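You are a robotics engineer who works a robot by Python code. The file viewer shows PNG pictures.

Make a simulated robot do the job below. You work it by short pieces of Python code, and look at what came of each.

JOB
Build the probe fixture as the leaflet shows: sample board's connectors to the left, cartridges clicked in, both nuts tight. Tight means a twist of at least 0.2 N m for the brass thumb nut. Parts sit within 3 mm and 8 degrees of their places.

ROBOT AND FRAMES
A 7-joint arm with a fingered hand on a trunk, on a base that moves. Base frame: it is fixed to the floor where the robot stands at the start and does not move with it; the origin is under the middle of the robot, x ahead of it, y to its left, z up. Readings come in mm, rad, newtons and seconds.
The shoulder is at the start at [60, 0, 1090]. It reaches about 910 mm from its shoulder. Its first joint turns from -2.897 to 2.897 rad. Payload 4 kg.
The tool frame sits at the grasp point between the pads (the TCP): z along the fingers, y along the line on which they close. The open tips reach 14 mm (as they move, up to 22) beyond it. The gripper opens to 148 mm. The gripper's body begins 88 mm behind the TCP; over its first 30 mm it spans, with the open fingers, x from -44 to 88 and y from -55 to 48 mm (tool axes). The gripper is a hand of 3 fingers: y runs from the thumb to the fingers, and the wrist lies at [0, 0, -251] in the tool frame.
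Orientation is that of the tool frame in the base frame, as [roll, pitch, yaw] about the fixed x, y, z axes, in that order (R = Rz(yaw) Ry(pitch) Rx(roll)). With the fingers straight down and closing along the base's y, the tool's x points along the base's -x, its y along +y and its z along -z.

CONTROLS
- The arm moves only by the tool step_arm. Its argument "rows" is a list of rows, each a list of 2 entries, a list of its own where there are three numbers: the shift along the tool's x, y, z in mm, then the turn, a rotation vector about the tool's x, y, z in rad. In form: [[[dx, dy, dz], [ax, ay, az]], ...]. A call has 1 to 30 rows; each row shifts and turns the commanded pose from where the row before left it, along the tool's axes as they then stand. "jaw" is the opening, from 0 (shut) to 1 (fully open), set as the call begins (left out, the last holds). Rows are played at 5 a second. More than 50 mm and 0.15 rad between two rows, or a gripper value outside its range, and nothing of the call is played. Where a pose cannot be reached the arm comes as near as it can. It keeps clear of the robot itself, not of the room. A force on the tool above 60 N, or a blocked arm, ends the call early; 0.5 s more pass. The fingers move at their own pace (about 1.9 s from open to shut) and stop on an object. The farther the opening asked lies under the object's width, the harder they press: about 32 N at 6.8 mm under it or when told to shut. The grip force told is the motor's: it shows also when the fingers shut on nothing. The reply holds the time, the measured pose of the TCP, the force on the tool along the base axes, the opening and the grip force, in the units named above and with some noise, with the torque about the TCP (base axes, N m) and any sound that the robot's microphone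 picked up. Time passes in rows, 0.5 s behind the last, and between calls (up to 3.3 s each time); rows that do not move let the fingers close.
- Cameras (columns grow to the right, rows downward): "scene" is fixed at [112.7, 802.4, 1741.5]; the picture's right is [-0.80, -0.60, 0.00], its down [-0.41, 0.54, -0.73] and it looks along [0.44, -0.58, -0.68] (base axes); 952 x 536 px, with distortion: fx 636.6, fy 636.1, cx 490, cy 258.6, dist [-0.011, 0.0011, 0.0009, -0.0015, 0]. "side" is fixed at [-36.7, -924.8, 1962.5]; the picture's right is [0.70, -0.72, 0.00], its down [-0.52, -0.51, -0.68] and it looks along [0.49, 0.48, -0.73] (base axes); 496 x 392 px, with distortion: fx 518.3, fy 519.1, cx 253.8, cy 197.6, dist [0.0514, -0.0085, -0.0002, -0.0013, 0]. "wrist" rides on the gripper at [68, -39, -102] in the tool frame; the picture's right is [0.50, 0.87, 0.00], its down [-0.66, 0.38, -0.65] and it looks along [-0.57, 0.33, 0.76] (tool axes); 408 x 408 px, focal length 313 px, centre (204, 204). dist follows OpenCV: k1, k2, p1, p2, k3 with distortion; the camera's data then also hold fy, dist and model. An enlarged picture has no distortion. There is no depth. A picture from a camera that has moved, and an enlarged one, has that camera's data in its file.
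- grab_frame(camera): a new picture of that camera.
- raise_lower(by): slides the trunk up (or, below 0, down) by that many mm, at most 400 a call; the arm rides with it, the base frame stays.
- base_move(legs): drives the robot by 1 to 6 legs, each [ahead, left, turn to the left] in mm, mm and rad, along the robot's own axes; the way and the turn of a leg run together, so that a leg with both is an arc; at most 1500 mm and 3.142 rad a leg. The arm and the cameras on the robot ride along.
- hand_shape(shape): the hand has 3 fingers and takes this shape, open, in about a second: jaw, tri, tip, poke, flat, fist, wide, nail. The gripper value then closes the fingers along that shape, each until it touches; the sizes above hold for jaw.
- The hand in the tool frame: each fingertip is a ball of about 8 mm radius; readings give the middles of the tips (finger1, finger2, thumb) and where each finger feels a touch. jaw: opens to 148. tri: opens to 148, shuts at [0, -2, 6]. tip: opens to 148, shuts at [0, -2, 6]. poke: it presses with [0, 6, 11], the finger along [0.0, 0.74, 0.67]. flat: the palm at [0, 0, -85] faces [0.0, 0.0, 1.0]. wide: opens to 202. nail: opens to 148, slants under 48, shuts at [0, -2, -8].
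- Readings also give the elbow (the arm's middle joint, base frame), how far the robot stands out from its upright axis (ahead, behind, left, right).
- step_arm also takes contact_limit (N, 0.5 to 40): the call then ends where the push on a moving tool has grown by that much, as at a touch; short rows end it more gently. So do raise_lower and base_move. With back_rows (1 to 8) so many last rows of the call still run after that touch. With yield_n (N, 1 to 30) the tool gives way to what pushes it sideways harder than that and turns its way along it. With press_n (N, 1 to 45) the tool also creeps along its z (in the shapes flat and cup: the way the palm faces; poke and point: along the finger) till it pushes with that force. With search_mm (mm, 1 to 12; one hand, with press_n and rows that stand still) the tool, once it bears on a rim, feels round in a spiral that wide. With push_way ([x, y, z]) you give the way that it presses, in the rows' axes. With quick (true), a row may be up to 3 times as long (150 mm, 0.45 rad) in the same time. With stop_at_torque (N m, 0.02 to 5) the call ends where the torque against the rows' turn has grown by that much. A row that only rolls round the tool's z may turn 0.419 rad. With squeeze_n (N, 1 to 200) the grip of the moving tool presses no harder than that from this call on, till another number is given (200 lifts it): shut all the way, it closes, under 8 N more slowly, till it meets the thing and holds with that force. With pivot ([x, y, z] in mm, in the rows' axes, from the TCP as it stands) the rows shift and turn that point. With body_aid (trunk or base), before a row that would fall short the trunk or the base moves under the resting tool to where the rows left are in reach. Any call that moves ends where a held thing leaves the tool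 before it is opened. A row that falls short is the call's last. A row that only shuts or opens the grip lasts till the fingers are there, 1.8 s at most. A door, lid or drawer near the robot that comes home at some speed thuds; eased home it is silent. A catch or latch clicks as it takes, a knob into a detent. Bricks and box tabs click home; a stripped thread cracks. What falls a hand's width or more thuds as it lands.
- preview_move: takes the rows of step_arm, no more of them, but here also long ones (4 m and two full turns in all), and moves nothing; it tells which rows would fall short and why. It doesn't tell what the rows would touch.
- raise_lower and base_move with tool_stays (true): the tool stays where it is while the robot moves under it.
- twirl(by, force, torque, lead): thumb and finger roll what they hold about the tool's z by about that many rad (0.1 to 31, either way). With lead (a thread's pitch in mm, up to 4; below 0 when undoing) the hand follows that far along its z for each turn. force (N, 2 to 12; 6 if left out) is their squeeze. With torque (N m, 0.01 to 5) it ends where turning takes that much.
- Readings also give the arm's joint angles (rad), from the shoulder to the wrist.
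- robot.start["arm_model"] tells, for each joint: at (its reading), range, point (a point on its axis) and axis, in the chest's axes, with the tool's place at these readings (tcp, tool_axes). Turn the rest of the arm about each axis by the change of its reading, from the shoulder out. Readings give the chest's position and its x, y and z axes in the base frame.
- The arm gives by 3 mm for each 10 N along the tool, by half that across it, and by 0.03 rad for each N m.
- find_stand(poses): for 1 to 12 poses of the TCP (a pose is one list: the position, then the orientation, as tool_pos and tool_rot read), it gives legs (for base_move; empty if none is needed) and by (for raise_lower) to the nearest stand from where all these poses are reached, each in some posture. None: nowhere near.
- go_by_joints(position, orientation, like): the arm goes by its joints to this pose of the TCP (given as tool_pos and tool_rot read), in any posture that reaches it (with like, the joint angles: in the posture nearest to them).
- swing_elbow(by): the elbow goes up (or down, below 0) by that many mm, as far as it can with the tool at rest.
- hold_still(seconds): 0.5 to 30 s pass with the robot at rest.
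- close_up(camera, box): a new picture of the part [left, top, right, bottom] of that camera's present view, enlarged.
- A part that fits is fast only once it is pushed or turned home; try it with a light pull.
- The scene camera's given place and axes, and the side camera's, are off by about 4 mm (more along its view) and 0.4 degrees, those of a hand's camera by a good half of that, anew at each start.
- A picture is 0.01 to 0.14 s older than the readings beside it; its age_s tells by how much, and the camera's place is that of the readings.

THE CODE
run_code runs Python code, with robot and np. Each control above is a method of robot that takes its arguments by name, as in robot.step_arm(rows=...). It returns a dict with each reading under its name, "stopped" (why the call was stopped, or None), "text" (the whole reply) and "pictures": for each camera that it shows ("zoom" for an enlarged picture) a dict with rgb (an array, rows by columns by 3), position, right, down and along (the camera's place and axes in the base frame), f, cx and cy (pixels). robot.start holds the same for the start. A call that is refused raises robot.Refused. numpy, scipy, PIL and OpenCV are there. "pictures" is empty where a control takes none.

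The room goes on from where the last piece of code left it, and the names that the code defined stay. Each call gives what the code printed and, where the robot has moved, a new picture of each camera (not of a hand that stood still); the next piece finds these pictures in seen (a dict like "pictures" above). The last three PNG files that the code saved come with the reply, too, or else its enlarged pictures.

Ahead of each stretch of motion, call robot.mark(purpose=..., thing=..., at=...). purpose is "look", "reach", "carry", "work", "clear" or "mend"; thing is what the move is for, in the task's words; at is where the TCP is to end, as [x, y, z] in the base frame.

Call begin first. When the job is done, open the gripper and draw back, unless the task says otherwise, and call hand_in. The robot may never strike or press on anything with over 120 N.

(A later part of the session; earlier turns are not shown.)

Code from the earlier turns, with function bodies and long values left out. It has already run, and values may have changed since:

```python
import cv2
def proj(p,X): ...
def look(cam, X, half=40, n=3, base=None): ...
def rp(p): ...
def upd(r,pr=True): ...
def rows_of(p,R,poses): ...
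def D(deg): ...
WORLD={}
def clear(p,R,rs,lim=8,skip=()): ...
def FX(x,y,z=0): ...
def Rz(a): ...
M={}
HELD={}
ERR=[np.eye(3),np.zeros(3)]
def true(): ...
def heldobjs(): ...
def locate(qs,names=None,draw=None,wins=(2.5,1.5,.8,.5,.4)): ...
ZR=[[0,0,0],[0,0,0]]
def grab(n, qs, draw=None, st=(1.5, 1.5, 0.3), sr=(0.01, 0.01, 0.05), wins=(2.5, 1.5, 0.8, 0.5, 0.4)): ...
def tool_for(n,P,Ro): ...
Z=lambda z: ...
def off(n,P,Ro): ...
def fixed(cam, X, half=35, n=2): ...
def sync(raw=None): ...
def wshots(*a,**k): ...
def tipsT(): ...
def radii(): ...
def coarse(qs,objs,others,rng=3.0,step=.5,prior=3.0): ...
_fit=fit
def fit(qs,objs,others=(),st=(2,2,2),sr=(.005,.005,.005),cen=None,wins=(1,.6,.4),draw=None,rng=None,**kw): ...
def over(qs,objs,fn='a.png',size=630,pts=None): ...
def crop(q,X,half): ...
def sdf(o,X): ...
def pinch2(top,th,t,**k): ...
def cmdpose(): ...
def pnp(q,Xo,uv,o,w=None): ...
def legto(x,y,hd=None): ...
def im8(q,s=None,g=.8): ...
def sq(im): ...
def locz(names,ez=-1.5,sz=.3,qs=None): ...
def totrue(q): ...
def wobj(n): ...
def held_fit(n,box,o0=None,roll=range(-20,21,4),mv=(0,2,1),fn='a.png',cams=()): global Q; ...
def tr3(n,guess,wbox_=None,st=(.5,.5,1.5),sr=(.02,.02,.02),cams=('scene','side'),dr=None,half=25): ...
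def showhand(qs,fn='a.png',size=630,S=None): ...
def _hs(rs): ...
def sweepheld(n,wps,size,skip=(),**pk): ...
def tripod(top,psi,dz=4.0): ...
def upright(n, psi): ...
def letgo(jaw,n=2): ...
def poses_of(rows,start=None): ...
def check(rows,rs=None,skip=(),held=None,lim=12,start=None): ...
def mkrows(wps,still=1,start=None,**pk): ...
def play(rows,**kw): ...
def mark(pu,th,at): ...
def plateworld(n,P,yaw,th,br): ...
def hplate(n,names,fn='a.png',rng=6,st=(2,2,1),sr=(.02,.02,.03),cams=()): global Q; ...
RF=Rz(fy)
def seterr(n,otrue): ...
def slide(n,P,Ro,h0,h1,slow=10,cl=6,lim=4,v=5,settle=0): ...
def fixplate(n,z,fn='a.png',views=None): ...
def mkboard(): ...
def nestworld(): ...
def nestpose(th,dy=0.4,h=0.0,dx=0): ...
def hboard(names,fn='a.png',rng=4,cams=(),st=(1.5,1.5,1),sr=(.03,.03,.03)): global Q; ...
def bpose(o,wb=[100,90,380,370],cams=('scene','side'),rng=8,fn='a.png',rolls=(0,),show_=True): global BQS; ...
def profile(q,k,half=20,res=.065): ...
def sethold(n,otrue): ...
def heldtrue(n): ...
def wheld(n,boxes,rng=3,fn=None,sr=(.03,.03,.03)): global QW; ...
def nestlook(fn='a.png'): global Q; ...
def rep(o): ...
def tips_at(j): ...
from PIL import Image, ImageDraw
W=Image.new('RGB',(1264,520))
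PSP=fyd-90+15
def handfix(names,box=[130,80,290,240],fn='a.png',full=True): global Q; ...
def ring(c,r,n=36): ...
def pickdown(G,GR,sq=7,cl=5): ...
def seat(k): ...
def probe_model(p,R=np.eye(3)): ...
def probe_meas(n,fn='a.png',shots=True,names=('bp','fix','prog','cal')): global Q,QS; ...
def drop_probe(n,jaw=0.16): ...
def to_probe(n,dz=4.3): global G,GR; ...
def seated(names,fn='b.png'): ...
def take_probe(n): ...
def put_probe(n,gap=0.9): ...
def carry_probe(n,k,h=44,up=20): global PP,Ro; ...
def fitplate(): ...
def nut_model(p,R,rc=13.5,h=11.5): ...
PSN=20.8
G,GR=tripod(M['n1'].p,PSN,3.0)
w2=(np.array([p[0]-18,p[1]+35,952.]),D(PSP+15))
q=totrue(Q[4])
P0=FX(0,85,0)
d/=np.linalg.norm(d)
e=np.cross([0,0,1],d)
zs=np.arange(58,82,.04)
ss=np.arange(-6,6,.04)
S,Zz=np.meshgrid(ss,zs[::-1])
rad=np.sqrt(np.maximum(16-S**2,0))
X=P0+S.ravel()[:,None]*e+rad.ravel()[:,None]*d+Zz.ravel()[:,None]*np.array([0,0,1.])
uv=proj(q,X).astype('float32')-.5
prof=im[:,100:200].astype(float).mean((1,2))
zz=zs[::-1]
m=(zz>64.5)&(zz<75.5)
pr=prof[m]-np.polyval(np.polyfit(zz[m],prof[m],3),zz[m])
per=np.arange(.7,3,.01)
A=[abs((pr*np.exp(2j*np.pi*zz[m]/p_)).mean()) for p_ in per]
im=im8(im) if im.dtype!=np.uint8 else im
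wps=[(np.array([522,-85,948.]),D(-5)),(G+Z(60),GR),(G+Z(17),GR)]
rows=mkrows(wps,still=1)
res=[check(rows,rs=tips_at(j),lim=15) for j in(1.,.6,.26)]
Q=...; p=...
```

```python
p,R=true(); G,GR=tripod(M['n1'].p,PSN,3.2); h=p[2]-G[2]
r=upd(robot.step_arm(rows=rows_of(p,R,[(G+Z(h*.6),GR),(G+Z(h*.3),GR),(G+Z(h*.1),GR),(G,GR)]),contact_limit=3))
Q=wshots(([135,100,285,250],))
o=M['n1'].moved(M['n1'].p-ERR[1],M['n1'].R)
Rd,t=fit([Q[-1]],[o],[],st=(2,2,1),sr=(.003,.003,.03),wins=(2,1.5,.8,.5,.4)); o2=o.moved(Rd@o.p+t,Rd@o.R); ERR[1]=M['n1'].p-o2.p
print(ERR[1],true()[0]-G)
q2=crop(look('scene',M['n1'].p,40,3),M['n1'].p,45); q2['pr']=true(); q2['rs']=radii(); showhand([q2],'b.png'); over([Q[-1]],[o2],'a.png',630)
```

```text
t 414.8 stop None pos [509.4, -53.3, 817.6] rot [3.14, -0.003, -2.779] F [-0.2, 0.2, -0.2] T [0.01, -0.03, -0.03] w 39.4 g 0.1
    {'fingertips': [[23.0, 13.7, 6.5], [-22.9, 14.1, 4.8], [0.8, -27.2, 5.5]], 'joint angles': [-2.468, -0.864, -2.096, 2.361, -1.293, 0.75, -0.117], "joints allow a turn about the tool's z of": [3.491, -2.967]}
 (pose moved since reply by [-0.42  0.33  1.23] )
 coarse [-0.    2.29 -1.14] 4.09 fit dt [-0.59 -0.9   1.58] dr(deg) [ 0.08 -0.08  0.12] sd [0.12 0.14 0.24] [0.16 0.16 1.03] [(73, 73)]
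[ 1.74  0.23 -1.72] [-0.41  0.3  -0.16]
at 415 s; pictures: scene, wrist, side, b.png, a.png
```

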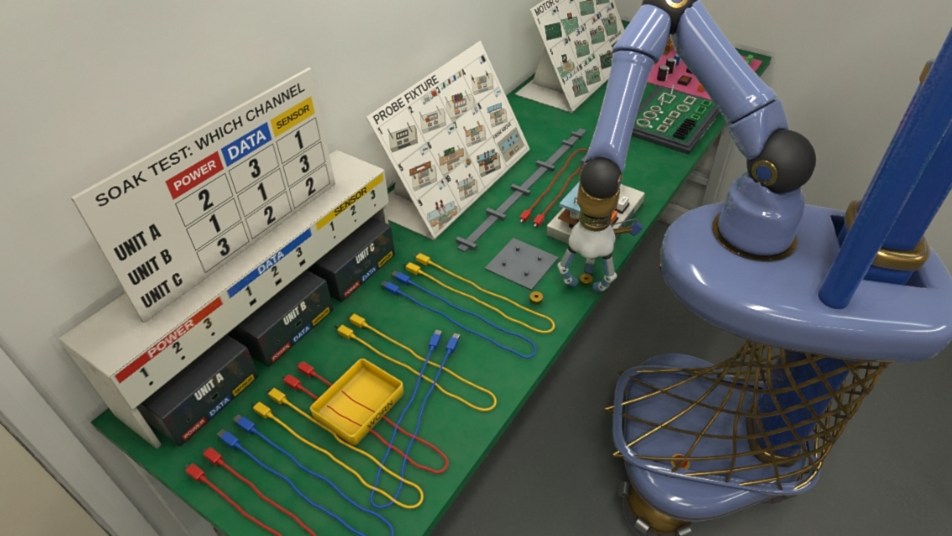

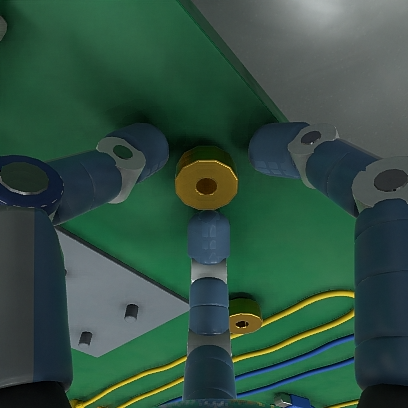

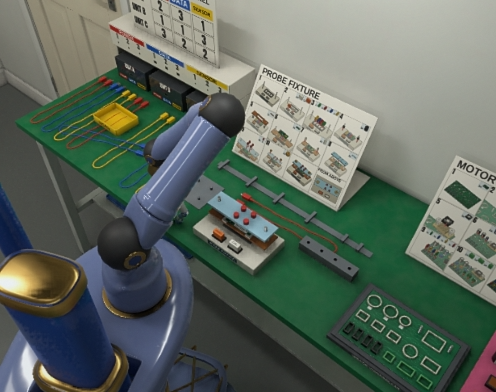

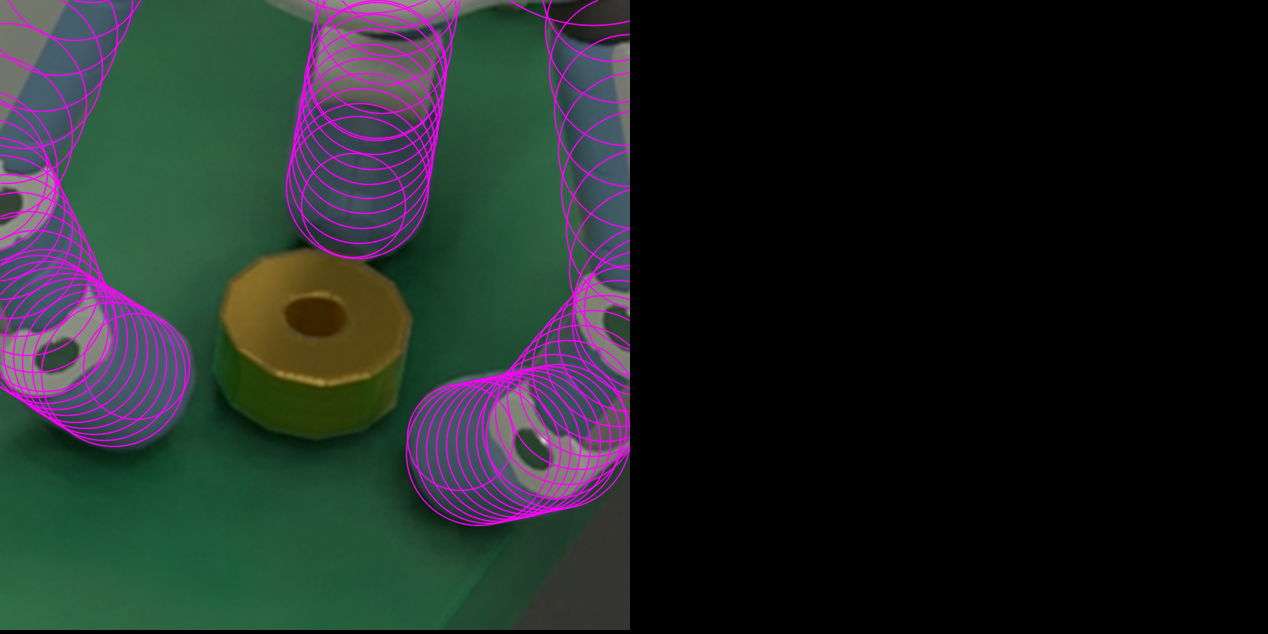

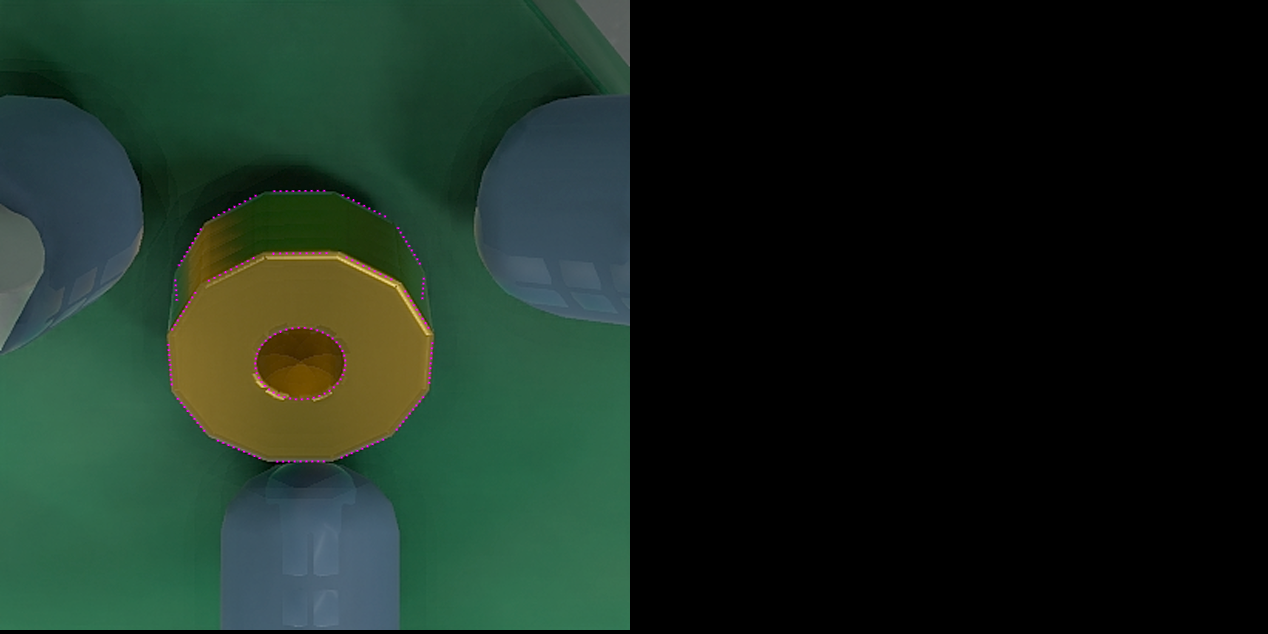

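```python
r=upd(robot.step_arm(rows=[ZR]*4,jaw=0,squeeze_n=7))
Q=wshots(([135,100,285,250],)); sethold('n1',M['n1']); dr={}
grab('n1',[Q[-1]],dr,st=(1.5,1.5,1),sr=(.02,.02,.08),wins=(1.5,1,.6,.4,.3))
q2=crop(fixed('scene',M['n1'].p,40,3),M['n1'].p-ERR[1],35)
over([Q[-1],q2],[heldobjs()['n1']],'a.png',630)
t,Rr=HELD['n1']; print((tipsT()-t)@Rr)
```

```text
t 416.4 stop None pos [509.4, -53.4, 817.8] rot [3.14, -0.003, -2.779] F [-0.1, 0.9, 0.3] T [0.01, -0.02, -0.01] w 22.3 g 4.7
    {'mean force': [0.12, 0.19, 0.02], 'fingertips': [[15.7, 10.6, 6.3], [-17.5, 11.4, 6.5], [0.3, -17.6, 6.8]], 'touch': [[10.4, 5.9, 7.1], [-13.2, 7.7, 6.2], [0.8, -12.2, 5.7]], 'joint angles': [-2.468, -0.864, -2.096, 2.361, -1.293, 0.75, -0.115], "joints allow a turn about the tool's z of": [3.491, -2.967]}
 (pose moved since reply by [-0.37  0.44  1.15] )
 coarse [-0.    2.14 -1.07] 4.16 fit dt [-0.53 -0.56  1.04] dr(deg) [-0.2  -0.94 -0.48] sd [0.14 0.17 0.3 ] [0.49 0.55 1.47] [(55, 57)]
 held n1 [-0.29  1.24  2.6 ] [ 179.49    0.99 -164.6 ] world [510.59 -51.46 814.64] [-0.3  -0.94  5.37]
[[-17.96   4.8   -3.35]
 [ 13.82  14.4   -4.01]
 [  4.36 -18.28  -4.44]]
at 416 s; pictures: scene, wrist, side, a.png
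```

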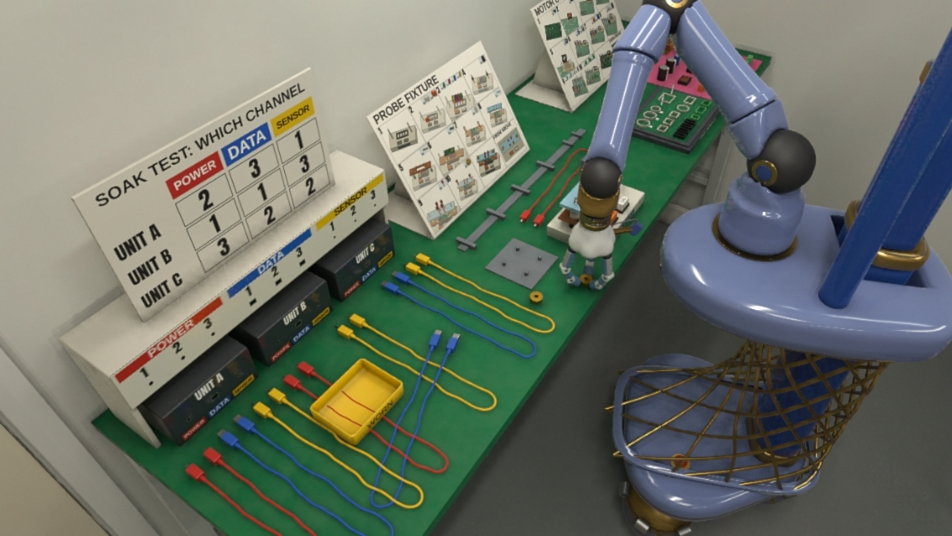

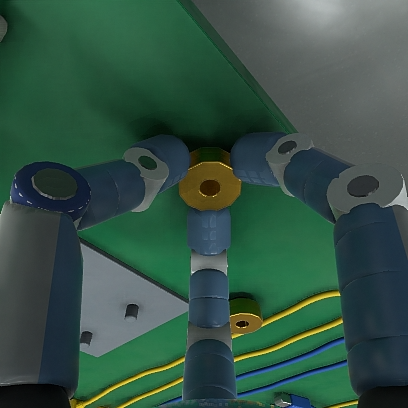

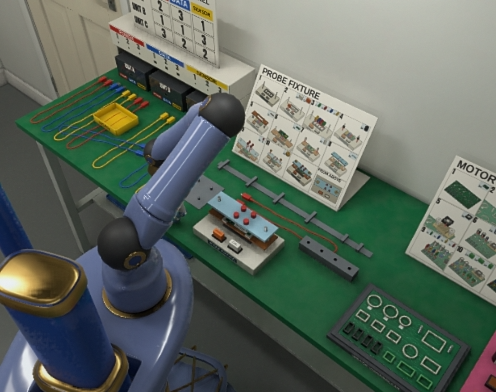

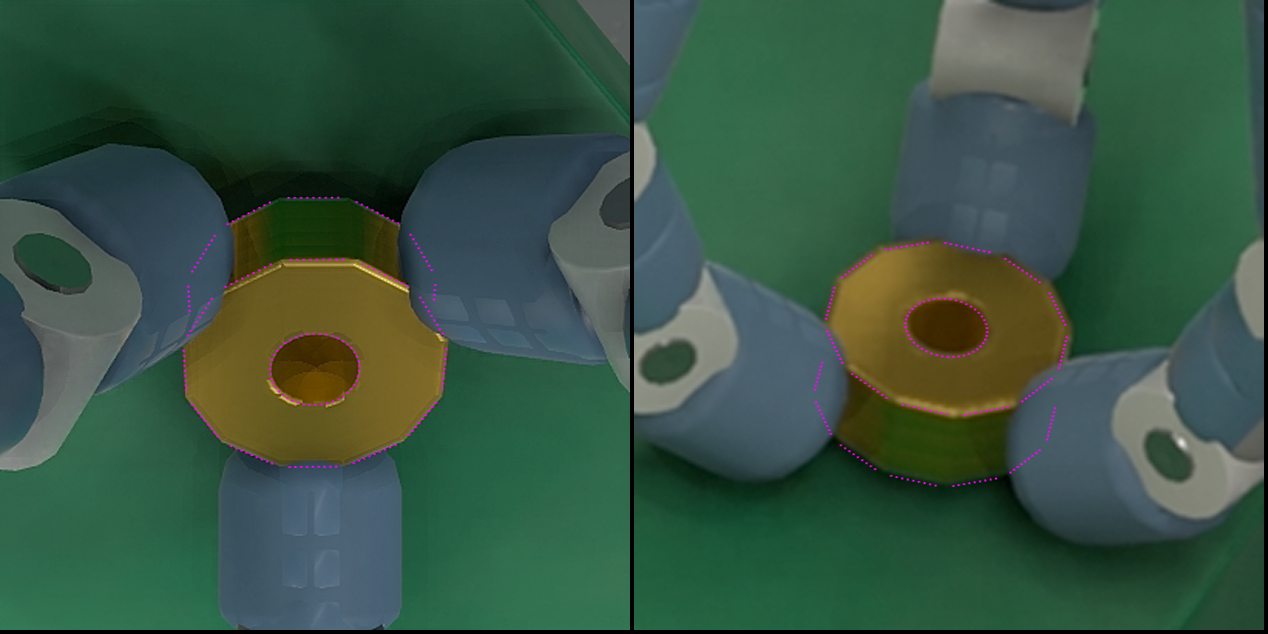

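```python
del WORLD['n1']
def nutRo(n,psi):
    t,Rr=HELD[n]; Ro=D(psi)@Rr; return Rz(np.arctan2(Ro[1,0],Ro[0,0]))
PN=FX(0,85,78+15); Ro=nutRo('n1',139)
pt,Rt=tool_for('n1',PN+Z(6),Ro); p,R=true()
wps=[(p+Z(25),R),(np.array([p[0]+25,p[1]-25,pt[2]+12]),D(75)),(pt+Z(12)+np.array([-10,10,0]),Rt),(pt,Rt)]
rows=mkrows(wps,still=2,blend=18,wmax=.145); ok,c=check(rows,held=('n1',(26,26,15)),skip=('table',))
assert ok
mark('carry','brass nut',tool_for('n1',PN-Z(2),Ro)[0])
r=play(rows,squeeze_n=9,jaw=0)
Q=wshots(([0,0,204,204],[204,0,408,204],[0,204,204,408],[204,204,408,408],[135,80,285,230])); locate(Q,['bp','fix','prog','cal','op'],wins=(1.5,1,.6,.4))
o=heldobjs()['n1']; X=ERR[0]@o.p+ERR[1]-Z(12)
QS=[Q[-1]]+[crop(fixed(c,X,30,3),o.p-Z(14),36) for c in('scene','side')]
grab('n1',QS[:2],None,st=(1,1,1),sr=(.02,.02,.05),wins=(1,.6,.4,.3)); off('n1',PN,Ro)
over(QS,[heldobjs()['n1']],'a.png',630,pts=(np.vstack([ring(FX(0,85,78),3,16),ring(FX(0,85,76.3),4,16)])-ERR[1])@ERR[0])
```

```text
21 rows; hand {} held {'postL': 6.2} 
t 420.7 stop None pos [613.4, -163.4, 931.3] rot [3.119, -0.015, -0.721] F [0.5, 0.3, -0.3] T [0.01, -0.01, -0.01] w 21.6 g 9.1
    {'mean force': [-0.07, 0.35, -0.46], 'fingertips': [[16.7, 9.1, 4.8], [-16.9, 10.4, 4.8], [1.3, -17.3, 6.3]], 'touch': [[10.1, 6.3, 4.1], [-12.1, 6.9, 5.3], [0.8, -12.4, 6.1]], 'joint angles': [-1.862, -1.173, -1.511, 2.169, -1.211, 1.422, -2.67], "joints allow a turn about the tool's z of": [6.283, -0.349]}
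 (pose moved since reply by [-1.61  0.75  0.88] )
 coarse [-1.07 -0.    0.54] 3.32 fit dt [ 0.27 -0.05 -0.18] dr(deg) [-0.08  0.37 -0.02] sd [0.14 0.14 0.29] [0.13 0.07 0.06] [(43, 43), (140, 140), (36, 36)]
 true [ 612.59 -162.61  931.82] tilt(deg) [ 0.09 -1.54] yaw 138.67
 coarse [-0.36  0.36 -0.71] 3.84 fit dt [-0.07 -0.06 -0.07] dr(deg) [-0.21 -0.89 -1.33] sd [0.07 0.05 0.09] [0.49 0.37 1.41] [(52, 54), (49, 54)]
 held n1 [-0.82  1.28  3.38] [ 178.88    0.36 -163.25] world [ 611.13 -163.12  928.45] [ -0.38   0.99 121.94]
 part minus target (fixture axes) [-0.38  0.15  6.27] rot [-0.68 -0.82 -1.66]
at 421 s; pictures: scene, wrist, side, a.png
```

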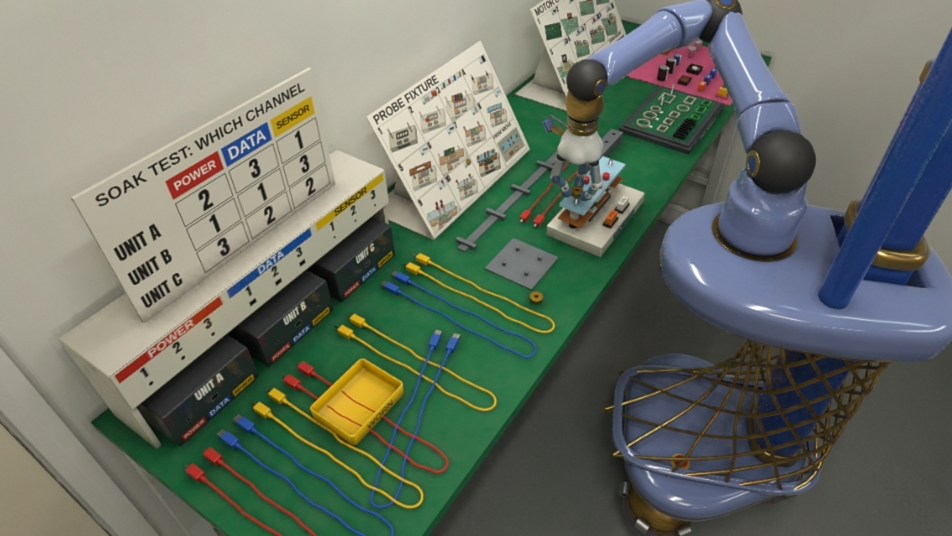

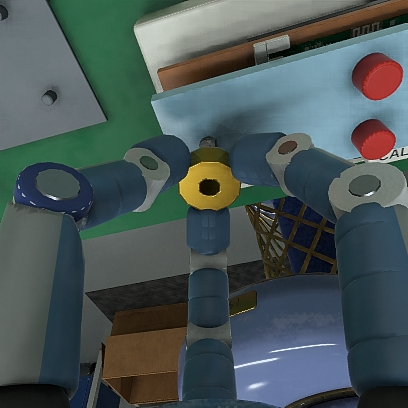

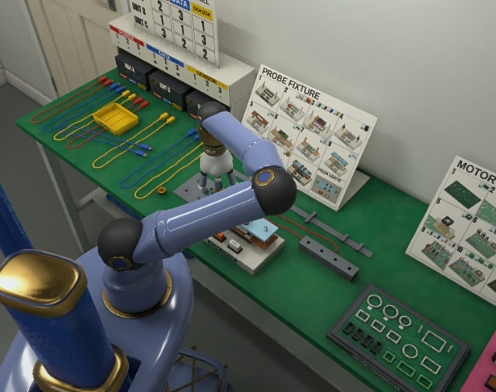

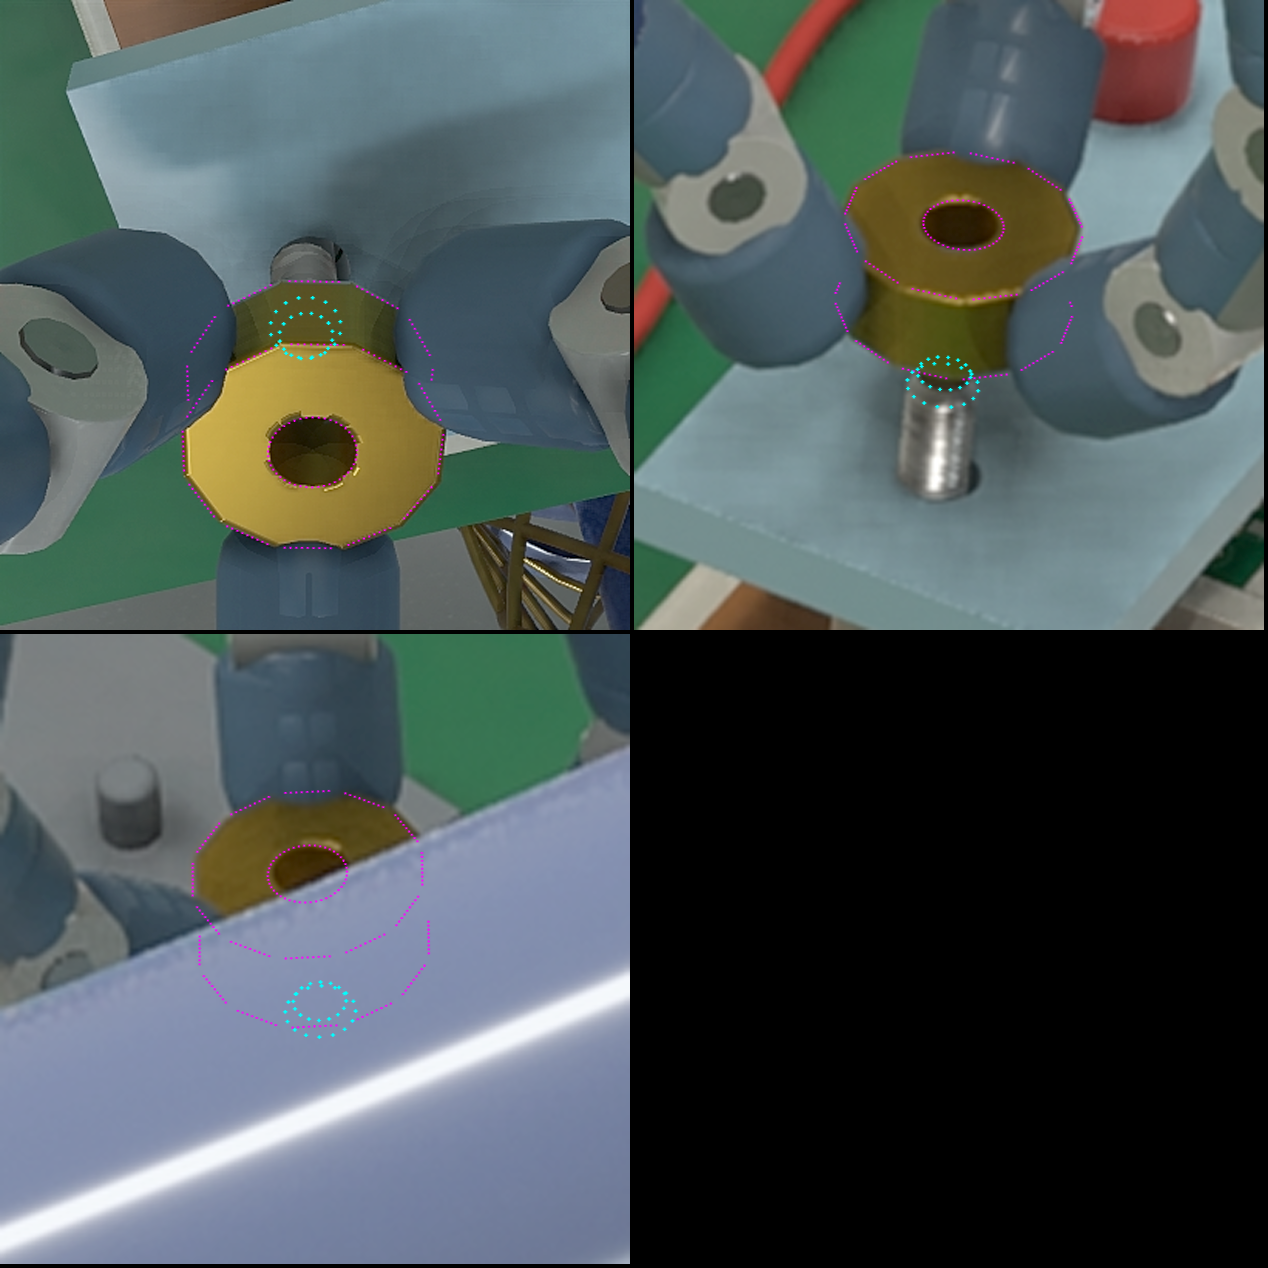

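```python
def nut_meas(n,post,fn='a.png',cams=('scene',),names=('bp','fix','prog','cal','op'),held=True,sr=(.02,.02,.3)):
    global Q,QS
    Q=wshots(([0,0,204,204],[204,0,408,204],[0,204,204,408],[204,204,408,408],[135,95,285,245])); locate(Q,list(names),wins=(1.5,1,.6,.4))
    o=heldobjs()[n]; X=ERR[0]@o.p+ERR[1]-Z(8)
    QS=[Q[-1]]+[crop(fixed(c,X,30,3),o.p-Z(8),32) for c in cams]
    grab(n,QS,None,st=(1,1,1),sr=sr,wins=(1,.6,.4,.3)); o=heldobjs()[n]; ot=o.moved(ERR[0]@o.p+ERR[1],ERR[0]@o.R)
    print(' nut top in fixture frame',(ot.p-FX(0,post,0))@RF,'bottom xy',((ot.p-15*ot.R[:,2]-FX(0,post,0))@RF)[:2],'tilt',np.degrees(ot.R[:2,2]))
    p,R=true(); print(' tcp',(p-FX(0,post,0))@RF,'tips z',((p+tipsT()@R.T-FX(0,post,0))@RF)[:,2])
    over(QS,[o],fn,630 if len(QS)<3 else 420,pts=(np.vstack([ring(FX(0,post,78),3,16)])-ERR[1])@ERR[0]); return ot
t,Rr=HELD['n1']; Rt=D(139); bot=t-15*Rr[:,2]; print(bot)
p,R=true()
poses=[(FX(0,85,78+h)-Rt@bot,Rt) for h in (4,2,0.5,-.7,-1.9,-3,-4)]
r=upd(robot.step_arm(rows=rows_of(p,R,poses),contact_limit=2.5))
ot=nut_meas('n1',85)
```

```text
[-0.82  0.98 18.38]
t 422.4 stop None pos [612.4, -162.8, 922.7] rot [3.141, 0.01, -0.714] F [0.5, -0.4, -0.7] T [-0.03, 0.02, -0.01] w 21.6 g 9.0
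    {'fingertips': [[16.7, 9.1, 4.8], [-16.9, 10.4, 4.8], [1.3, -17.3, 6.3]], 'touch': [[10.9, 6.2, 5.3], [-12.5, 7.3, 4.7], [0.8, -12.0, 6.1]], 'joint angles': [-1.845, -1.201, -1.524, 2.18, -1.229, 1.395, -2.688], "joints allow a turn about the tool's z of": [6.283, -0.349]}
 (pose moved since reply by [-0.84  0.28  0.25] )
 coarse [-1.61 -0.54 -0.  ] 3.3 fit dt [ 0.39 -0.18  0.7 ] dr(deg) [0.02 0.36 0.15] sd [0.12 0.13 0.22] [0.14 0.07 0.07] [(36, 36), (136, 137), (22, 22)]
 true [ 612.79 -161.81  922.26] tilt(deg) [-0.19  0.36] yaw 139.06
 coarse [0.36 0.   0.36] 3.76 fit dt [-0.26 -0.1  -0.24] dr(deg) [-0.51 -0.32 -0.75] sd [0.07 0.05 0.09] [0.49 0.37 1.6 ] [(50, 54), (46, 53)]
 held n1 [-0.68  1.3   3.26] [ 178.87   -0.24 -162.5 ] world [ 611.41 -162.32  919.  ] [ -1.16  -0.17 121.55]
 nut top in fixture frame [-0.05  0.93 89.81] bottom xy [0.19 1.12] tilt [-0.9  -0.75]
 tcp [ 1.35  1.36 93.07] tips z [88.14 88.36 86.81]
at 422 s; pictures: scene, wrist, side, a.png
```

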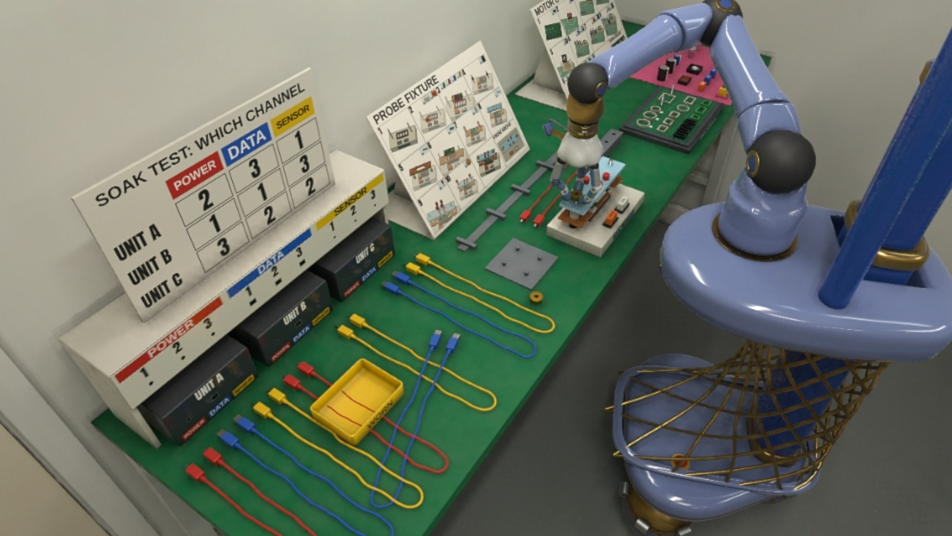

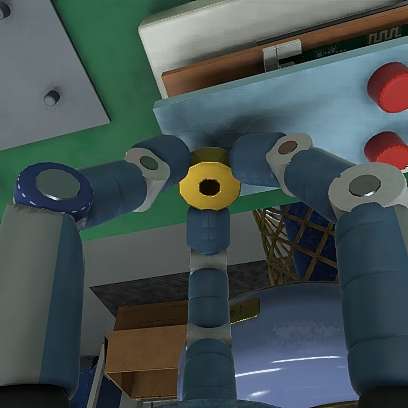

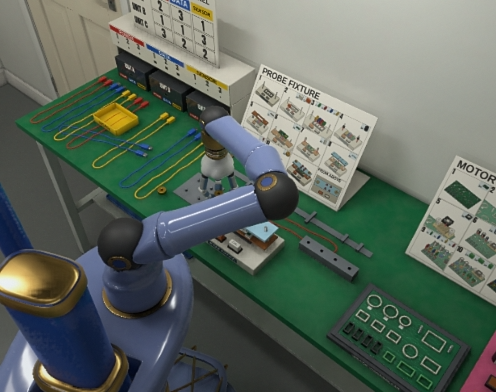

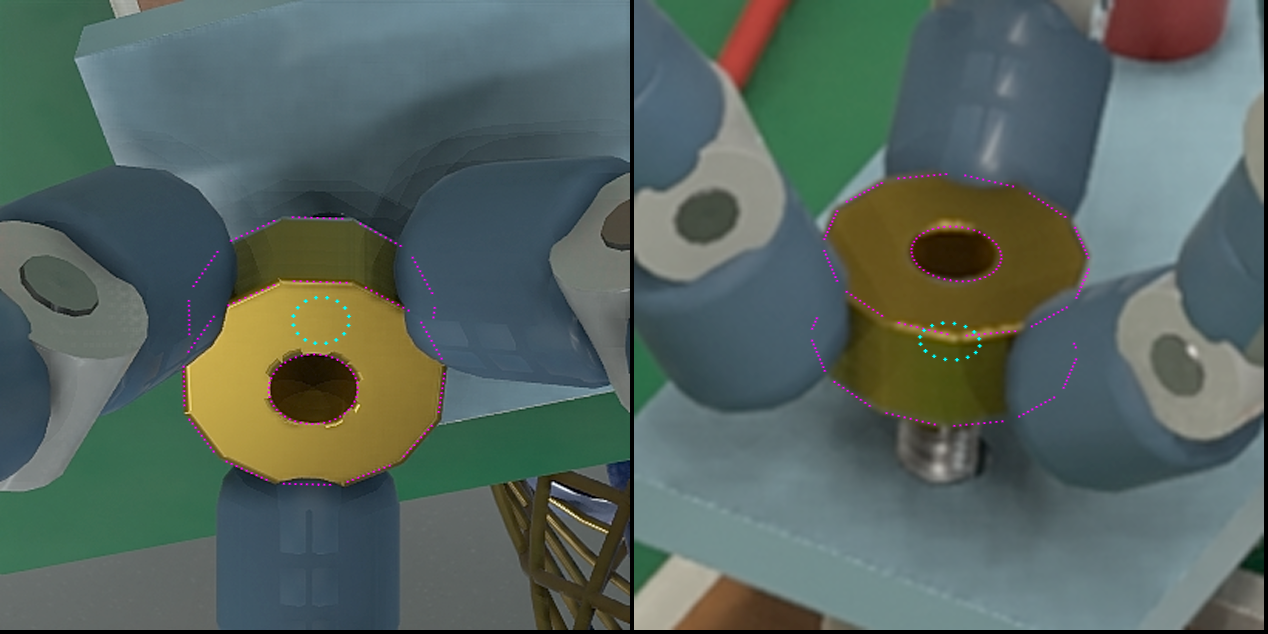

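```python
qa=crop(look('scene',np.array([511,-53,802.]),25,4),np.array([511,-53,802.]),26)
qb=crop(look('scene',FX(0,85,75),25,6),FX(0,85,75),18)
over([qa,qb],[],'a.png',630)
z=robot.close_up(camera='wrist',box=[174,120,242,188])
```

```text
at 422 s; pictures: a.png
```

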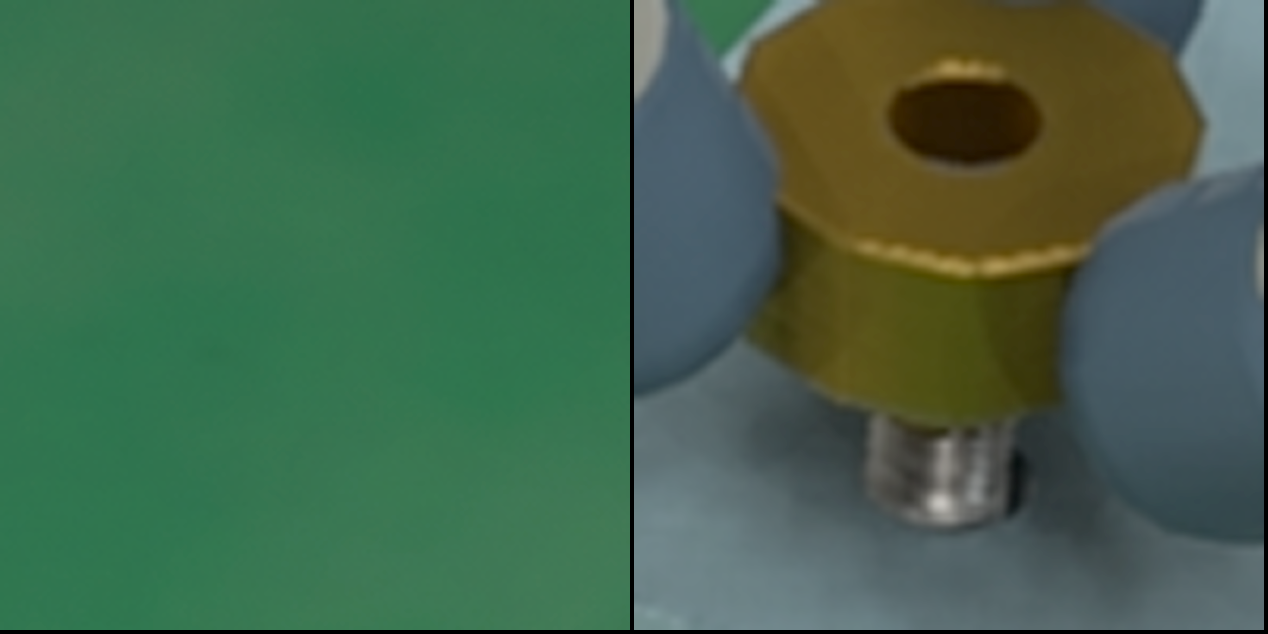

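```python
t,Rr=HELD['n1']; bot=t-12*Rr[:,2]
p,R=true(); Rt=R; z0=(p+R@bot-FX(0,0,0))[2]; print(z0)
poses=[(FX(0,85,z0-h)-Rt@bot,Rt) for h in (0.6,1.6,2.6,3.6,4.6,5.6,6.6)]
r=upd(robot.step_arm(rows=rows_of(p,R,poses),contact_limit=2.5))
ot=nut_meas('n1',85)
```

```text
77.81304203464765
t 424.3 stop stopped in row 7: the force on the tool changed by as much as was asked; the commanded pose now lies on the row's line, as far along as the tool got pos [612.2, -163.5, 916.3] rot [-3.141, 0.01, -0.714] F [2.1, 0.8, -1.3] T [0.0, -0.05, 0.0] w 22.6 g 8.8
    {'fingertips': [[16.7, 9.1, 4.8], [-16.9, 10.4, 4.8], [1.3, -17.3, 6.3]], 'touch': [[11.3, 5.9, 5.6], [-11.3, 7.4, 5.0], [0.8, -12.0, 5.8]], 'joint angles': [-1.843, -1.206, -1.538, 2.187, -1.243, 1.384, -2.684], "joints allow a turn about the tool's z of": [6.283, -0.349], 'stopped in row 7': "the force on the tool changed by as much as was asked; the commanded pose now lies on the row's line, as far along as the tool got"}
 (pose moved since reply by [-0.7   0.54  1.34] )
 coarse [-1.07 -0.    0.54] 3.21 fit dt [ 0.17 -0.05  0.08] dr(deg) [-0.02  0.37  0.03] sd [0.1  0.12 0.18] [0.14 0.07 0.07] [(35, 35), (136, 136), (1, 1), (25, 25)]
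 true [ 612.4  -162.91  917.03] tilt(deg) [-0.18  0.42] yaw 139.07
 coarse [ 0.    0.36 -0.36] 3.74 fit dt [ 0.03 -0.31 -0.12] dr(deg) [-0.76 -0.81  3.32] sd [0.07 0.05 0.09] [0.48 0.38 1.47] [(51, 54), (47, 53)]
 held n1 [-0.69  1.24  3.74] [ 178.64   -1.33 -165.81] world [ 611.06 -163.37  913.29] [ -1.45   0.89 124.87]
 nut top in fixture frame [-0.47 -0.09 84.11] bottom xy [-0.03 -0.09] tilt [-1.69 -0.1 ]
 tcp [ 0.9   0.28 87.84] tips z [82.89 83.13 81.59]
at 424 s; pictures: scene, wrist, side, a.png
```

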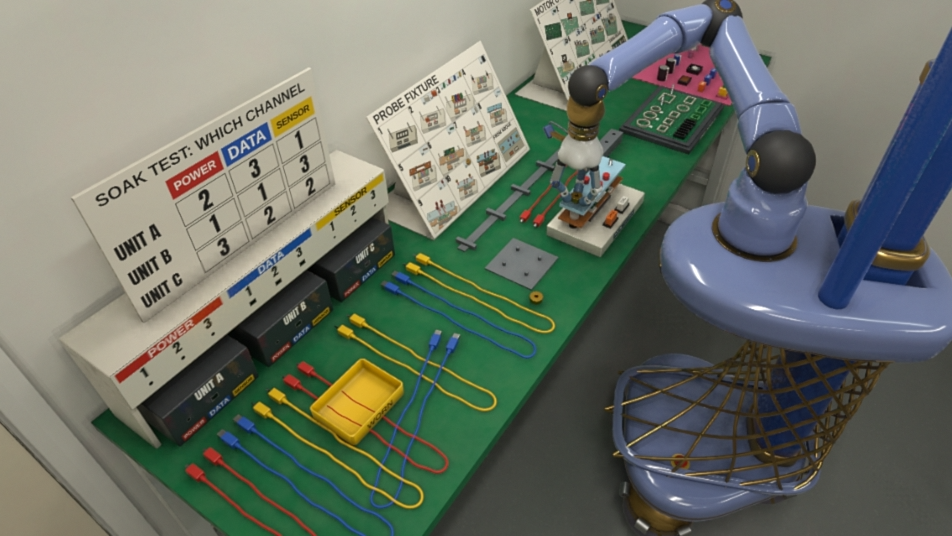

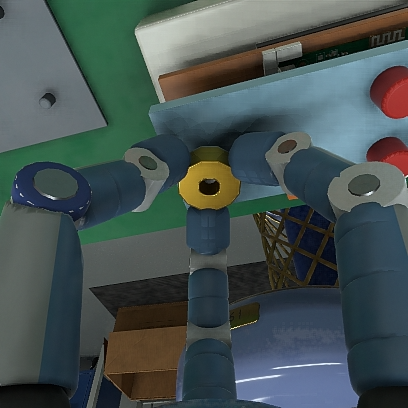

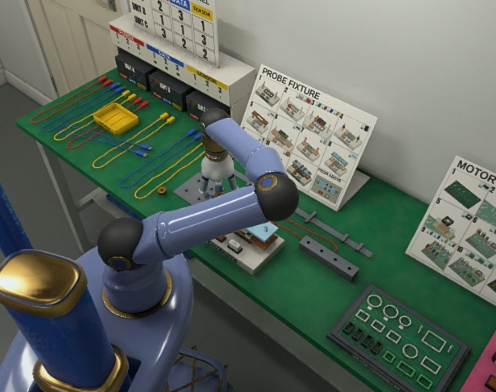

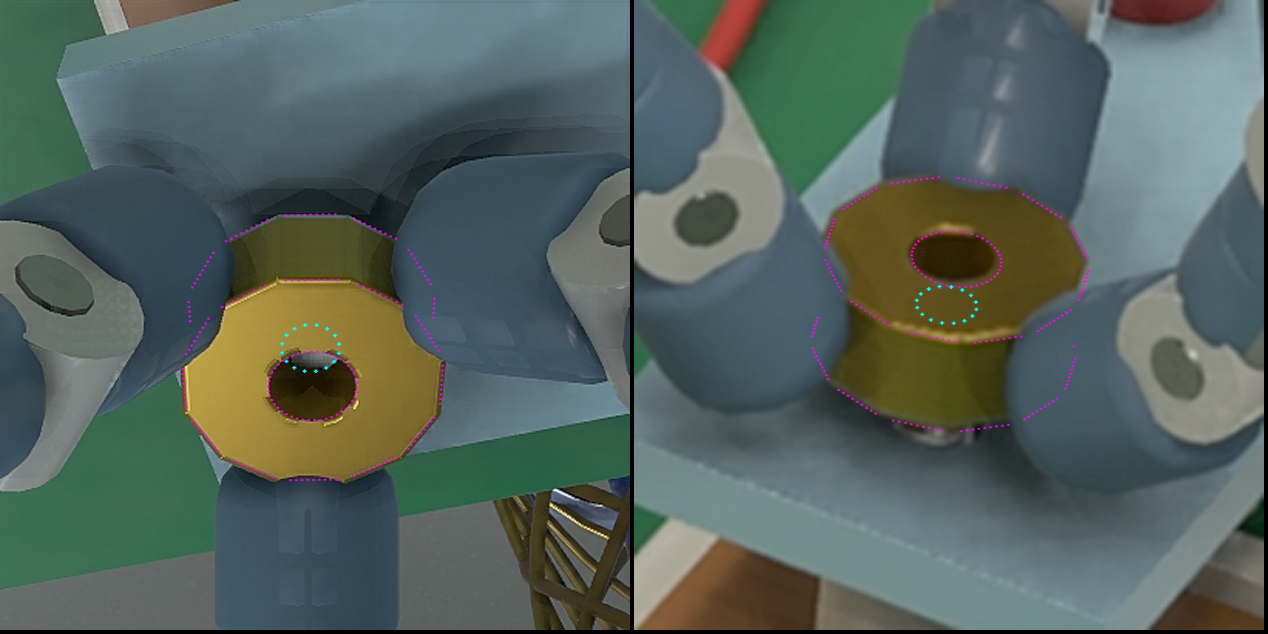

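```python
mark('work','brass nut',true()[0]-Z(5.7))
z_before=ot.p[2]; yaw_before=np.degrees(rp(ot.R))[2]
rows=[ZR]*2+[[[0,0,0],[0,0,a]] for a in [.2]+[.38]*12+[.2]]
try:
    r=upd(robot.step_arm(rows=rows,press_n=2.5,stop_at_torque=0.22,pivot=[-0.7,1.1,8]))
    ot=nut_meas('n1',85)
except robot.Refused as e: print('refused',e)
```

```text
t 428.0 stop None pos [610.4, -164.9, 916.2] rot [-3.13, -0.001, 0.611] F [-0.7, 1.8, 2.1] T [0.05, 0.0, 0.04] w 22.7 g 8.7
    {'fingertips': [[17.7, 8.2, 4.9], [-16.9, 9.7, 4.9], [1.3, -17.3, 6.3]], 'touch': [[12.0, 5.9, 4.7], [-10.9, 7.6, 5.1], [0.8, -11.9, 5.4]], 'joint angles': [-2.215, -0.429, -2.299, 2.196, -0.476, 0.71, 1.653], "joints allow a turn about the tool's z of": [1.396, -5.236]}
 (pose moved since reply by [ 0.1   3.08 -0.46] )
 coarse [-0.    0.54  1.07] 3.32 fit dt [ 0.66 -0.19 -0.02] dr(deg) [ 0.07  0.63 -0.03] sd [0.07 0.04 0.12] [0.04 0.06 0.03] [(70, 70), (81, 81), (47, 56), (113, 124), (151, 155)]
 true [ 609.85 -162.17  914.69] tilt(deg) [0.32 0.44] yaw -144.98
 coarse [1.07 0.   1.43] 3.25 fit dt [0.15 0.39 0.66] dr(deg) [-0.1   0.21  3.05] sd [0.09 0.16 0.24] [0.45 0.52 1.42] [(53, 56), (9, 17)]
 held n1 [0.54 1.6  1.64] [ 178.66   -1.06 -168.85] world [ 611.23 -163.16  913.05] [  -1.62    1.54 -156.14]
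 nut top in fixture frame [-0.29  0.11 83.86] bottom xy [-0.06  0.65] tilt [-0.75 -2.1 ]
 tcp [-1.6   1.19 85.51] tips z [80.74 80.42 79.27]
at 428 s; pictures: scene, wrist, side, a.png
```

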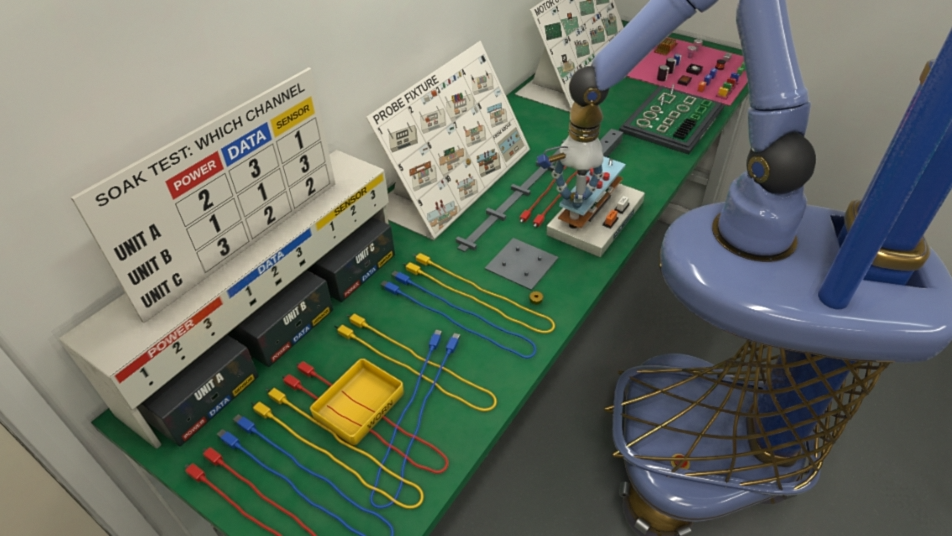

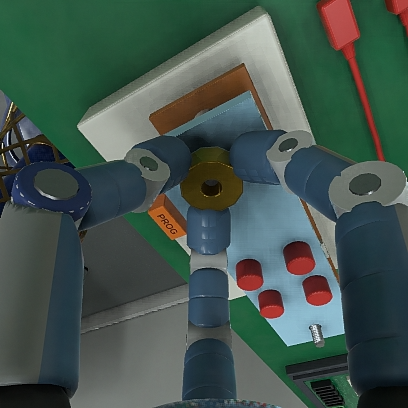

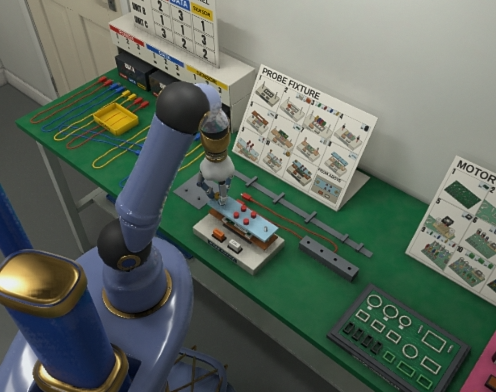

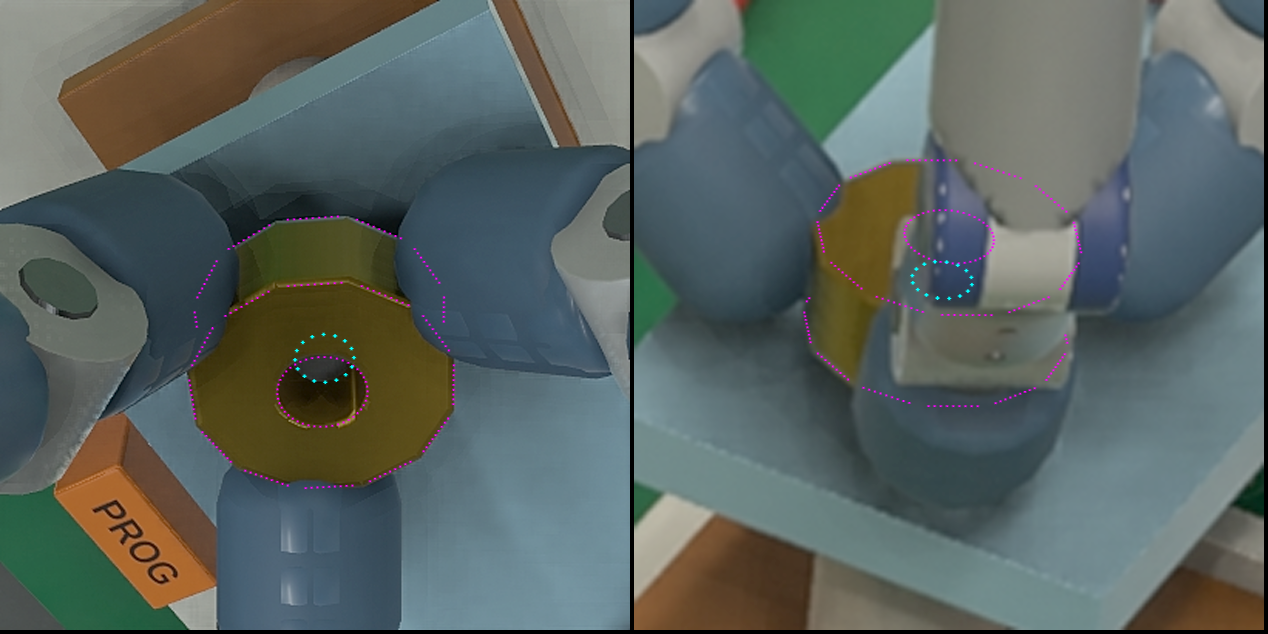

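```python
def nut_z(n,post,z0,cams=('scene','side'),fn='a.png',wrist=True,names=('bp','fix','prog','cal','op'),shots=True,rng=2.5):
    global Q,QS
    if wrist:
        if shots:
            Q=wshots(([0,0,204,204],[204,0,408,204],[0,204,204,408],[204,204,408,408],[135,95,285,245])); locate(Q,list(names),wins=(1.5,1,.6,.4))
        QS=[totrue(Q[-1])]
    else: QS=[]
    P=FX(0,post,z0)
    QS+=[crop(look(c,P-Z(6),30,4),P-Z(6),28) for c in cams]
    for q in QS: q['pr']=true(); q['rs']=radii()
    best=[]
    for yaw in np.arange(0,30,5):
        o=nut_model(P,Rz(np.radians(yaw))); d,s=coarse(QS,[o],[],rng,rng/5,10)[:2]; best.append((s,yaw,d))
    s,yaw,d=max(best,key=lambda a:a[0]); o=nut_model(P+d,Rz(np.radians(yaw)))
    Rd,t=_fit(QS,[o],[],st=(.6,.6,1),sr=(.004,.004,.1),wins=(.8,.6,.4,.3)); o=o.moved(Rd@o.p+t,Rd@o.R)
    print(' nut top',(o.p-FX(0,post,0))@RF,'yaw',np.degrees(rp(o.R))[2]%30)
    p,R=true(); print(' tcp',(p-FX(0,post,0))@RF,'tips z',((p+tipsT()@R.T-FX(0,post,0))@RF)[:,2])
    over(QS,[o],fn,630 if len(QS)<3 else 420,pts=ring(FX(0,post,78),3,16)); return o
on=nut_z('n1',85,83.3,shots=False)
```

```text
 fit dt [0.22 0.09 0.23] dr(deg) [-0.02 -0.05  3.94] sd [0.06 0.1  0.14] [0.21 0.21 1.36] [(53, 55), (13, 17), (28, 31)]
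 nut top [-0.27  0.11 83.53] yaw 23.944652299407306
 tcp [-1.6   1.19 85.51] tips z [80.74 80.42 79.27]
at 428 s; pictures: a.png
```

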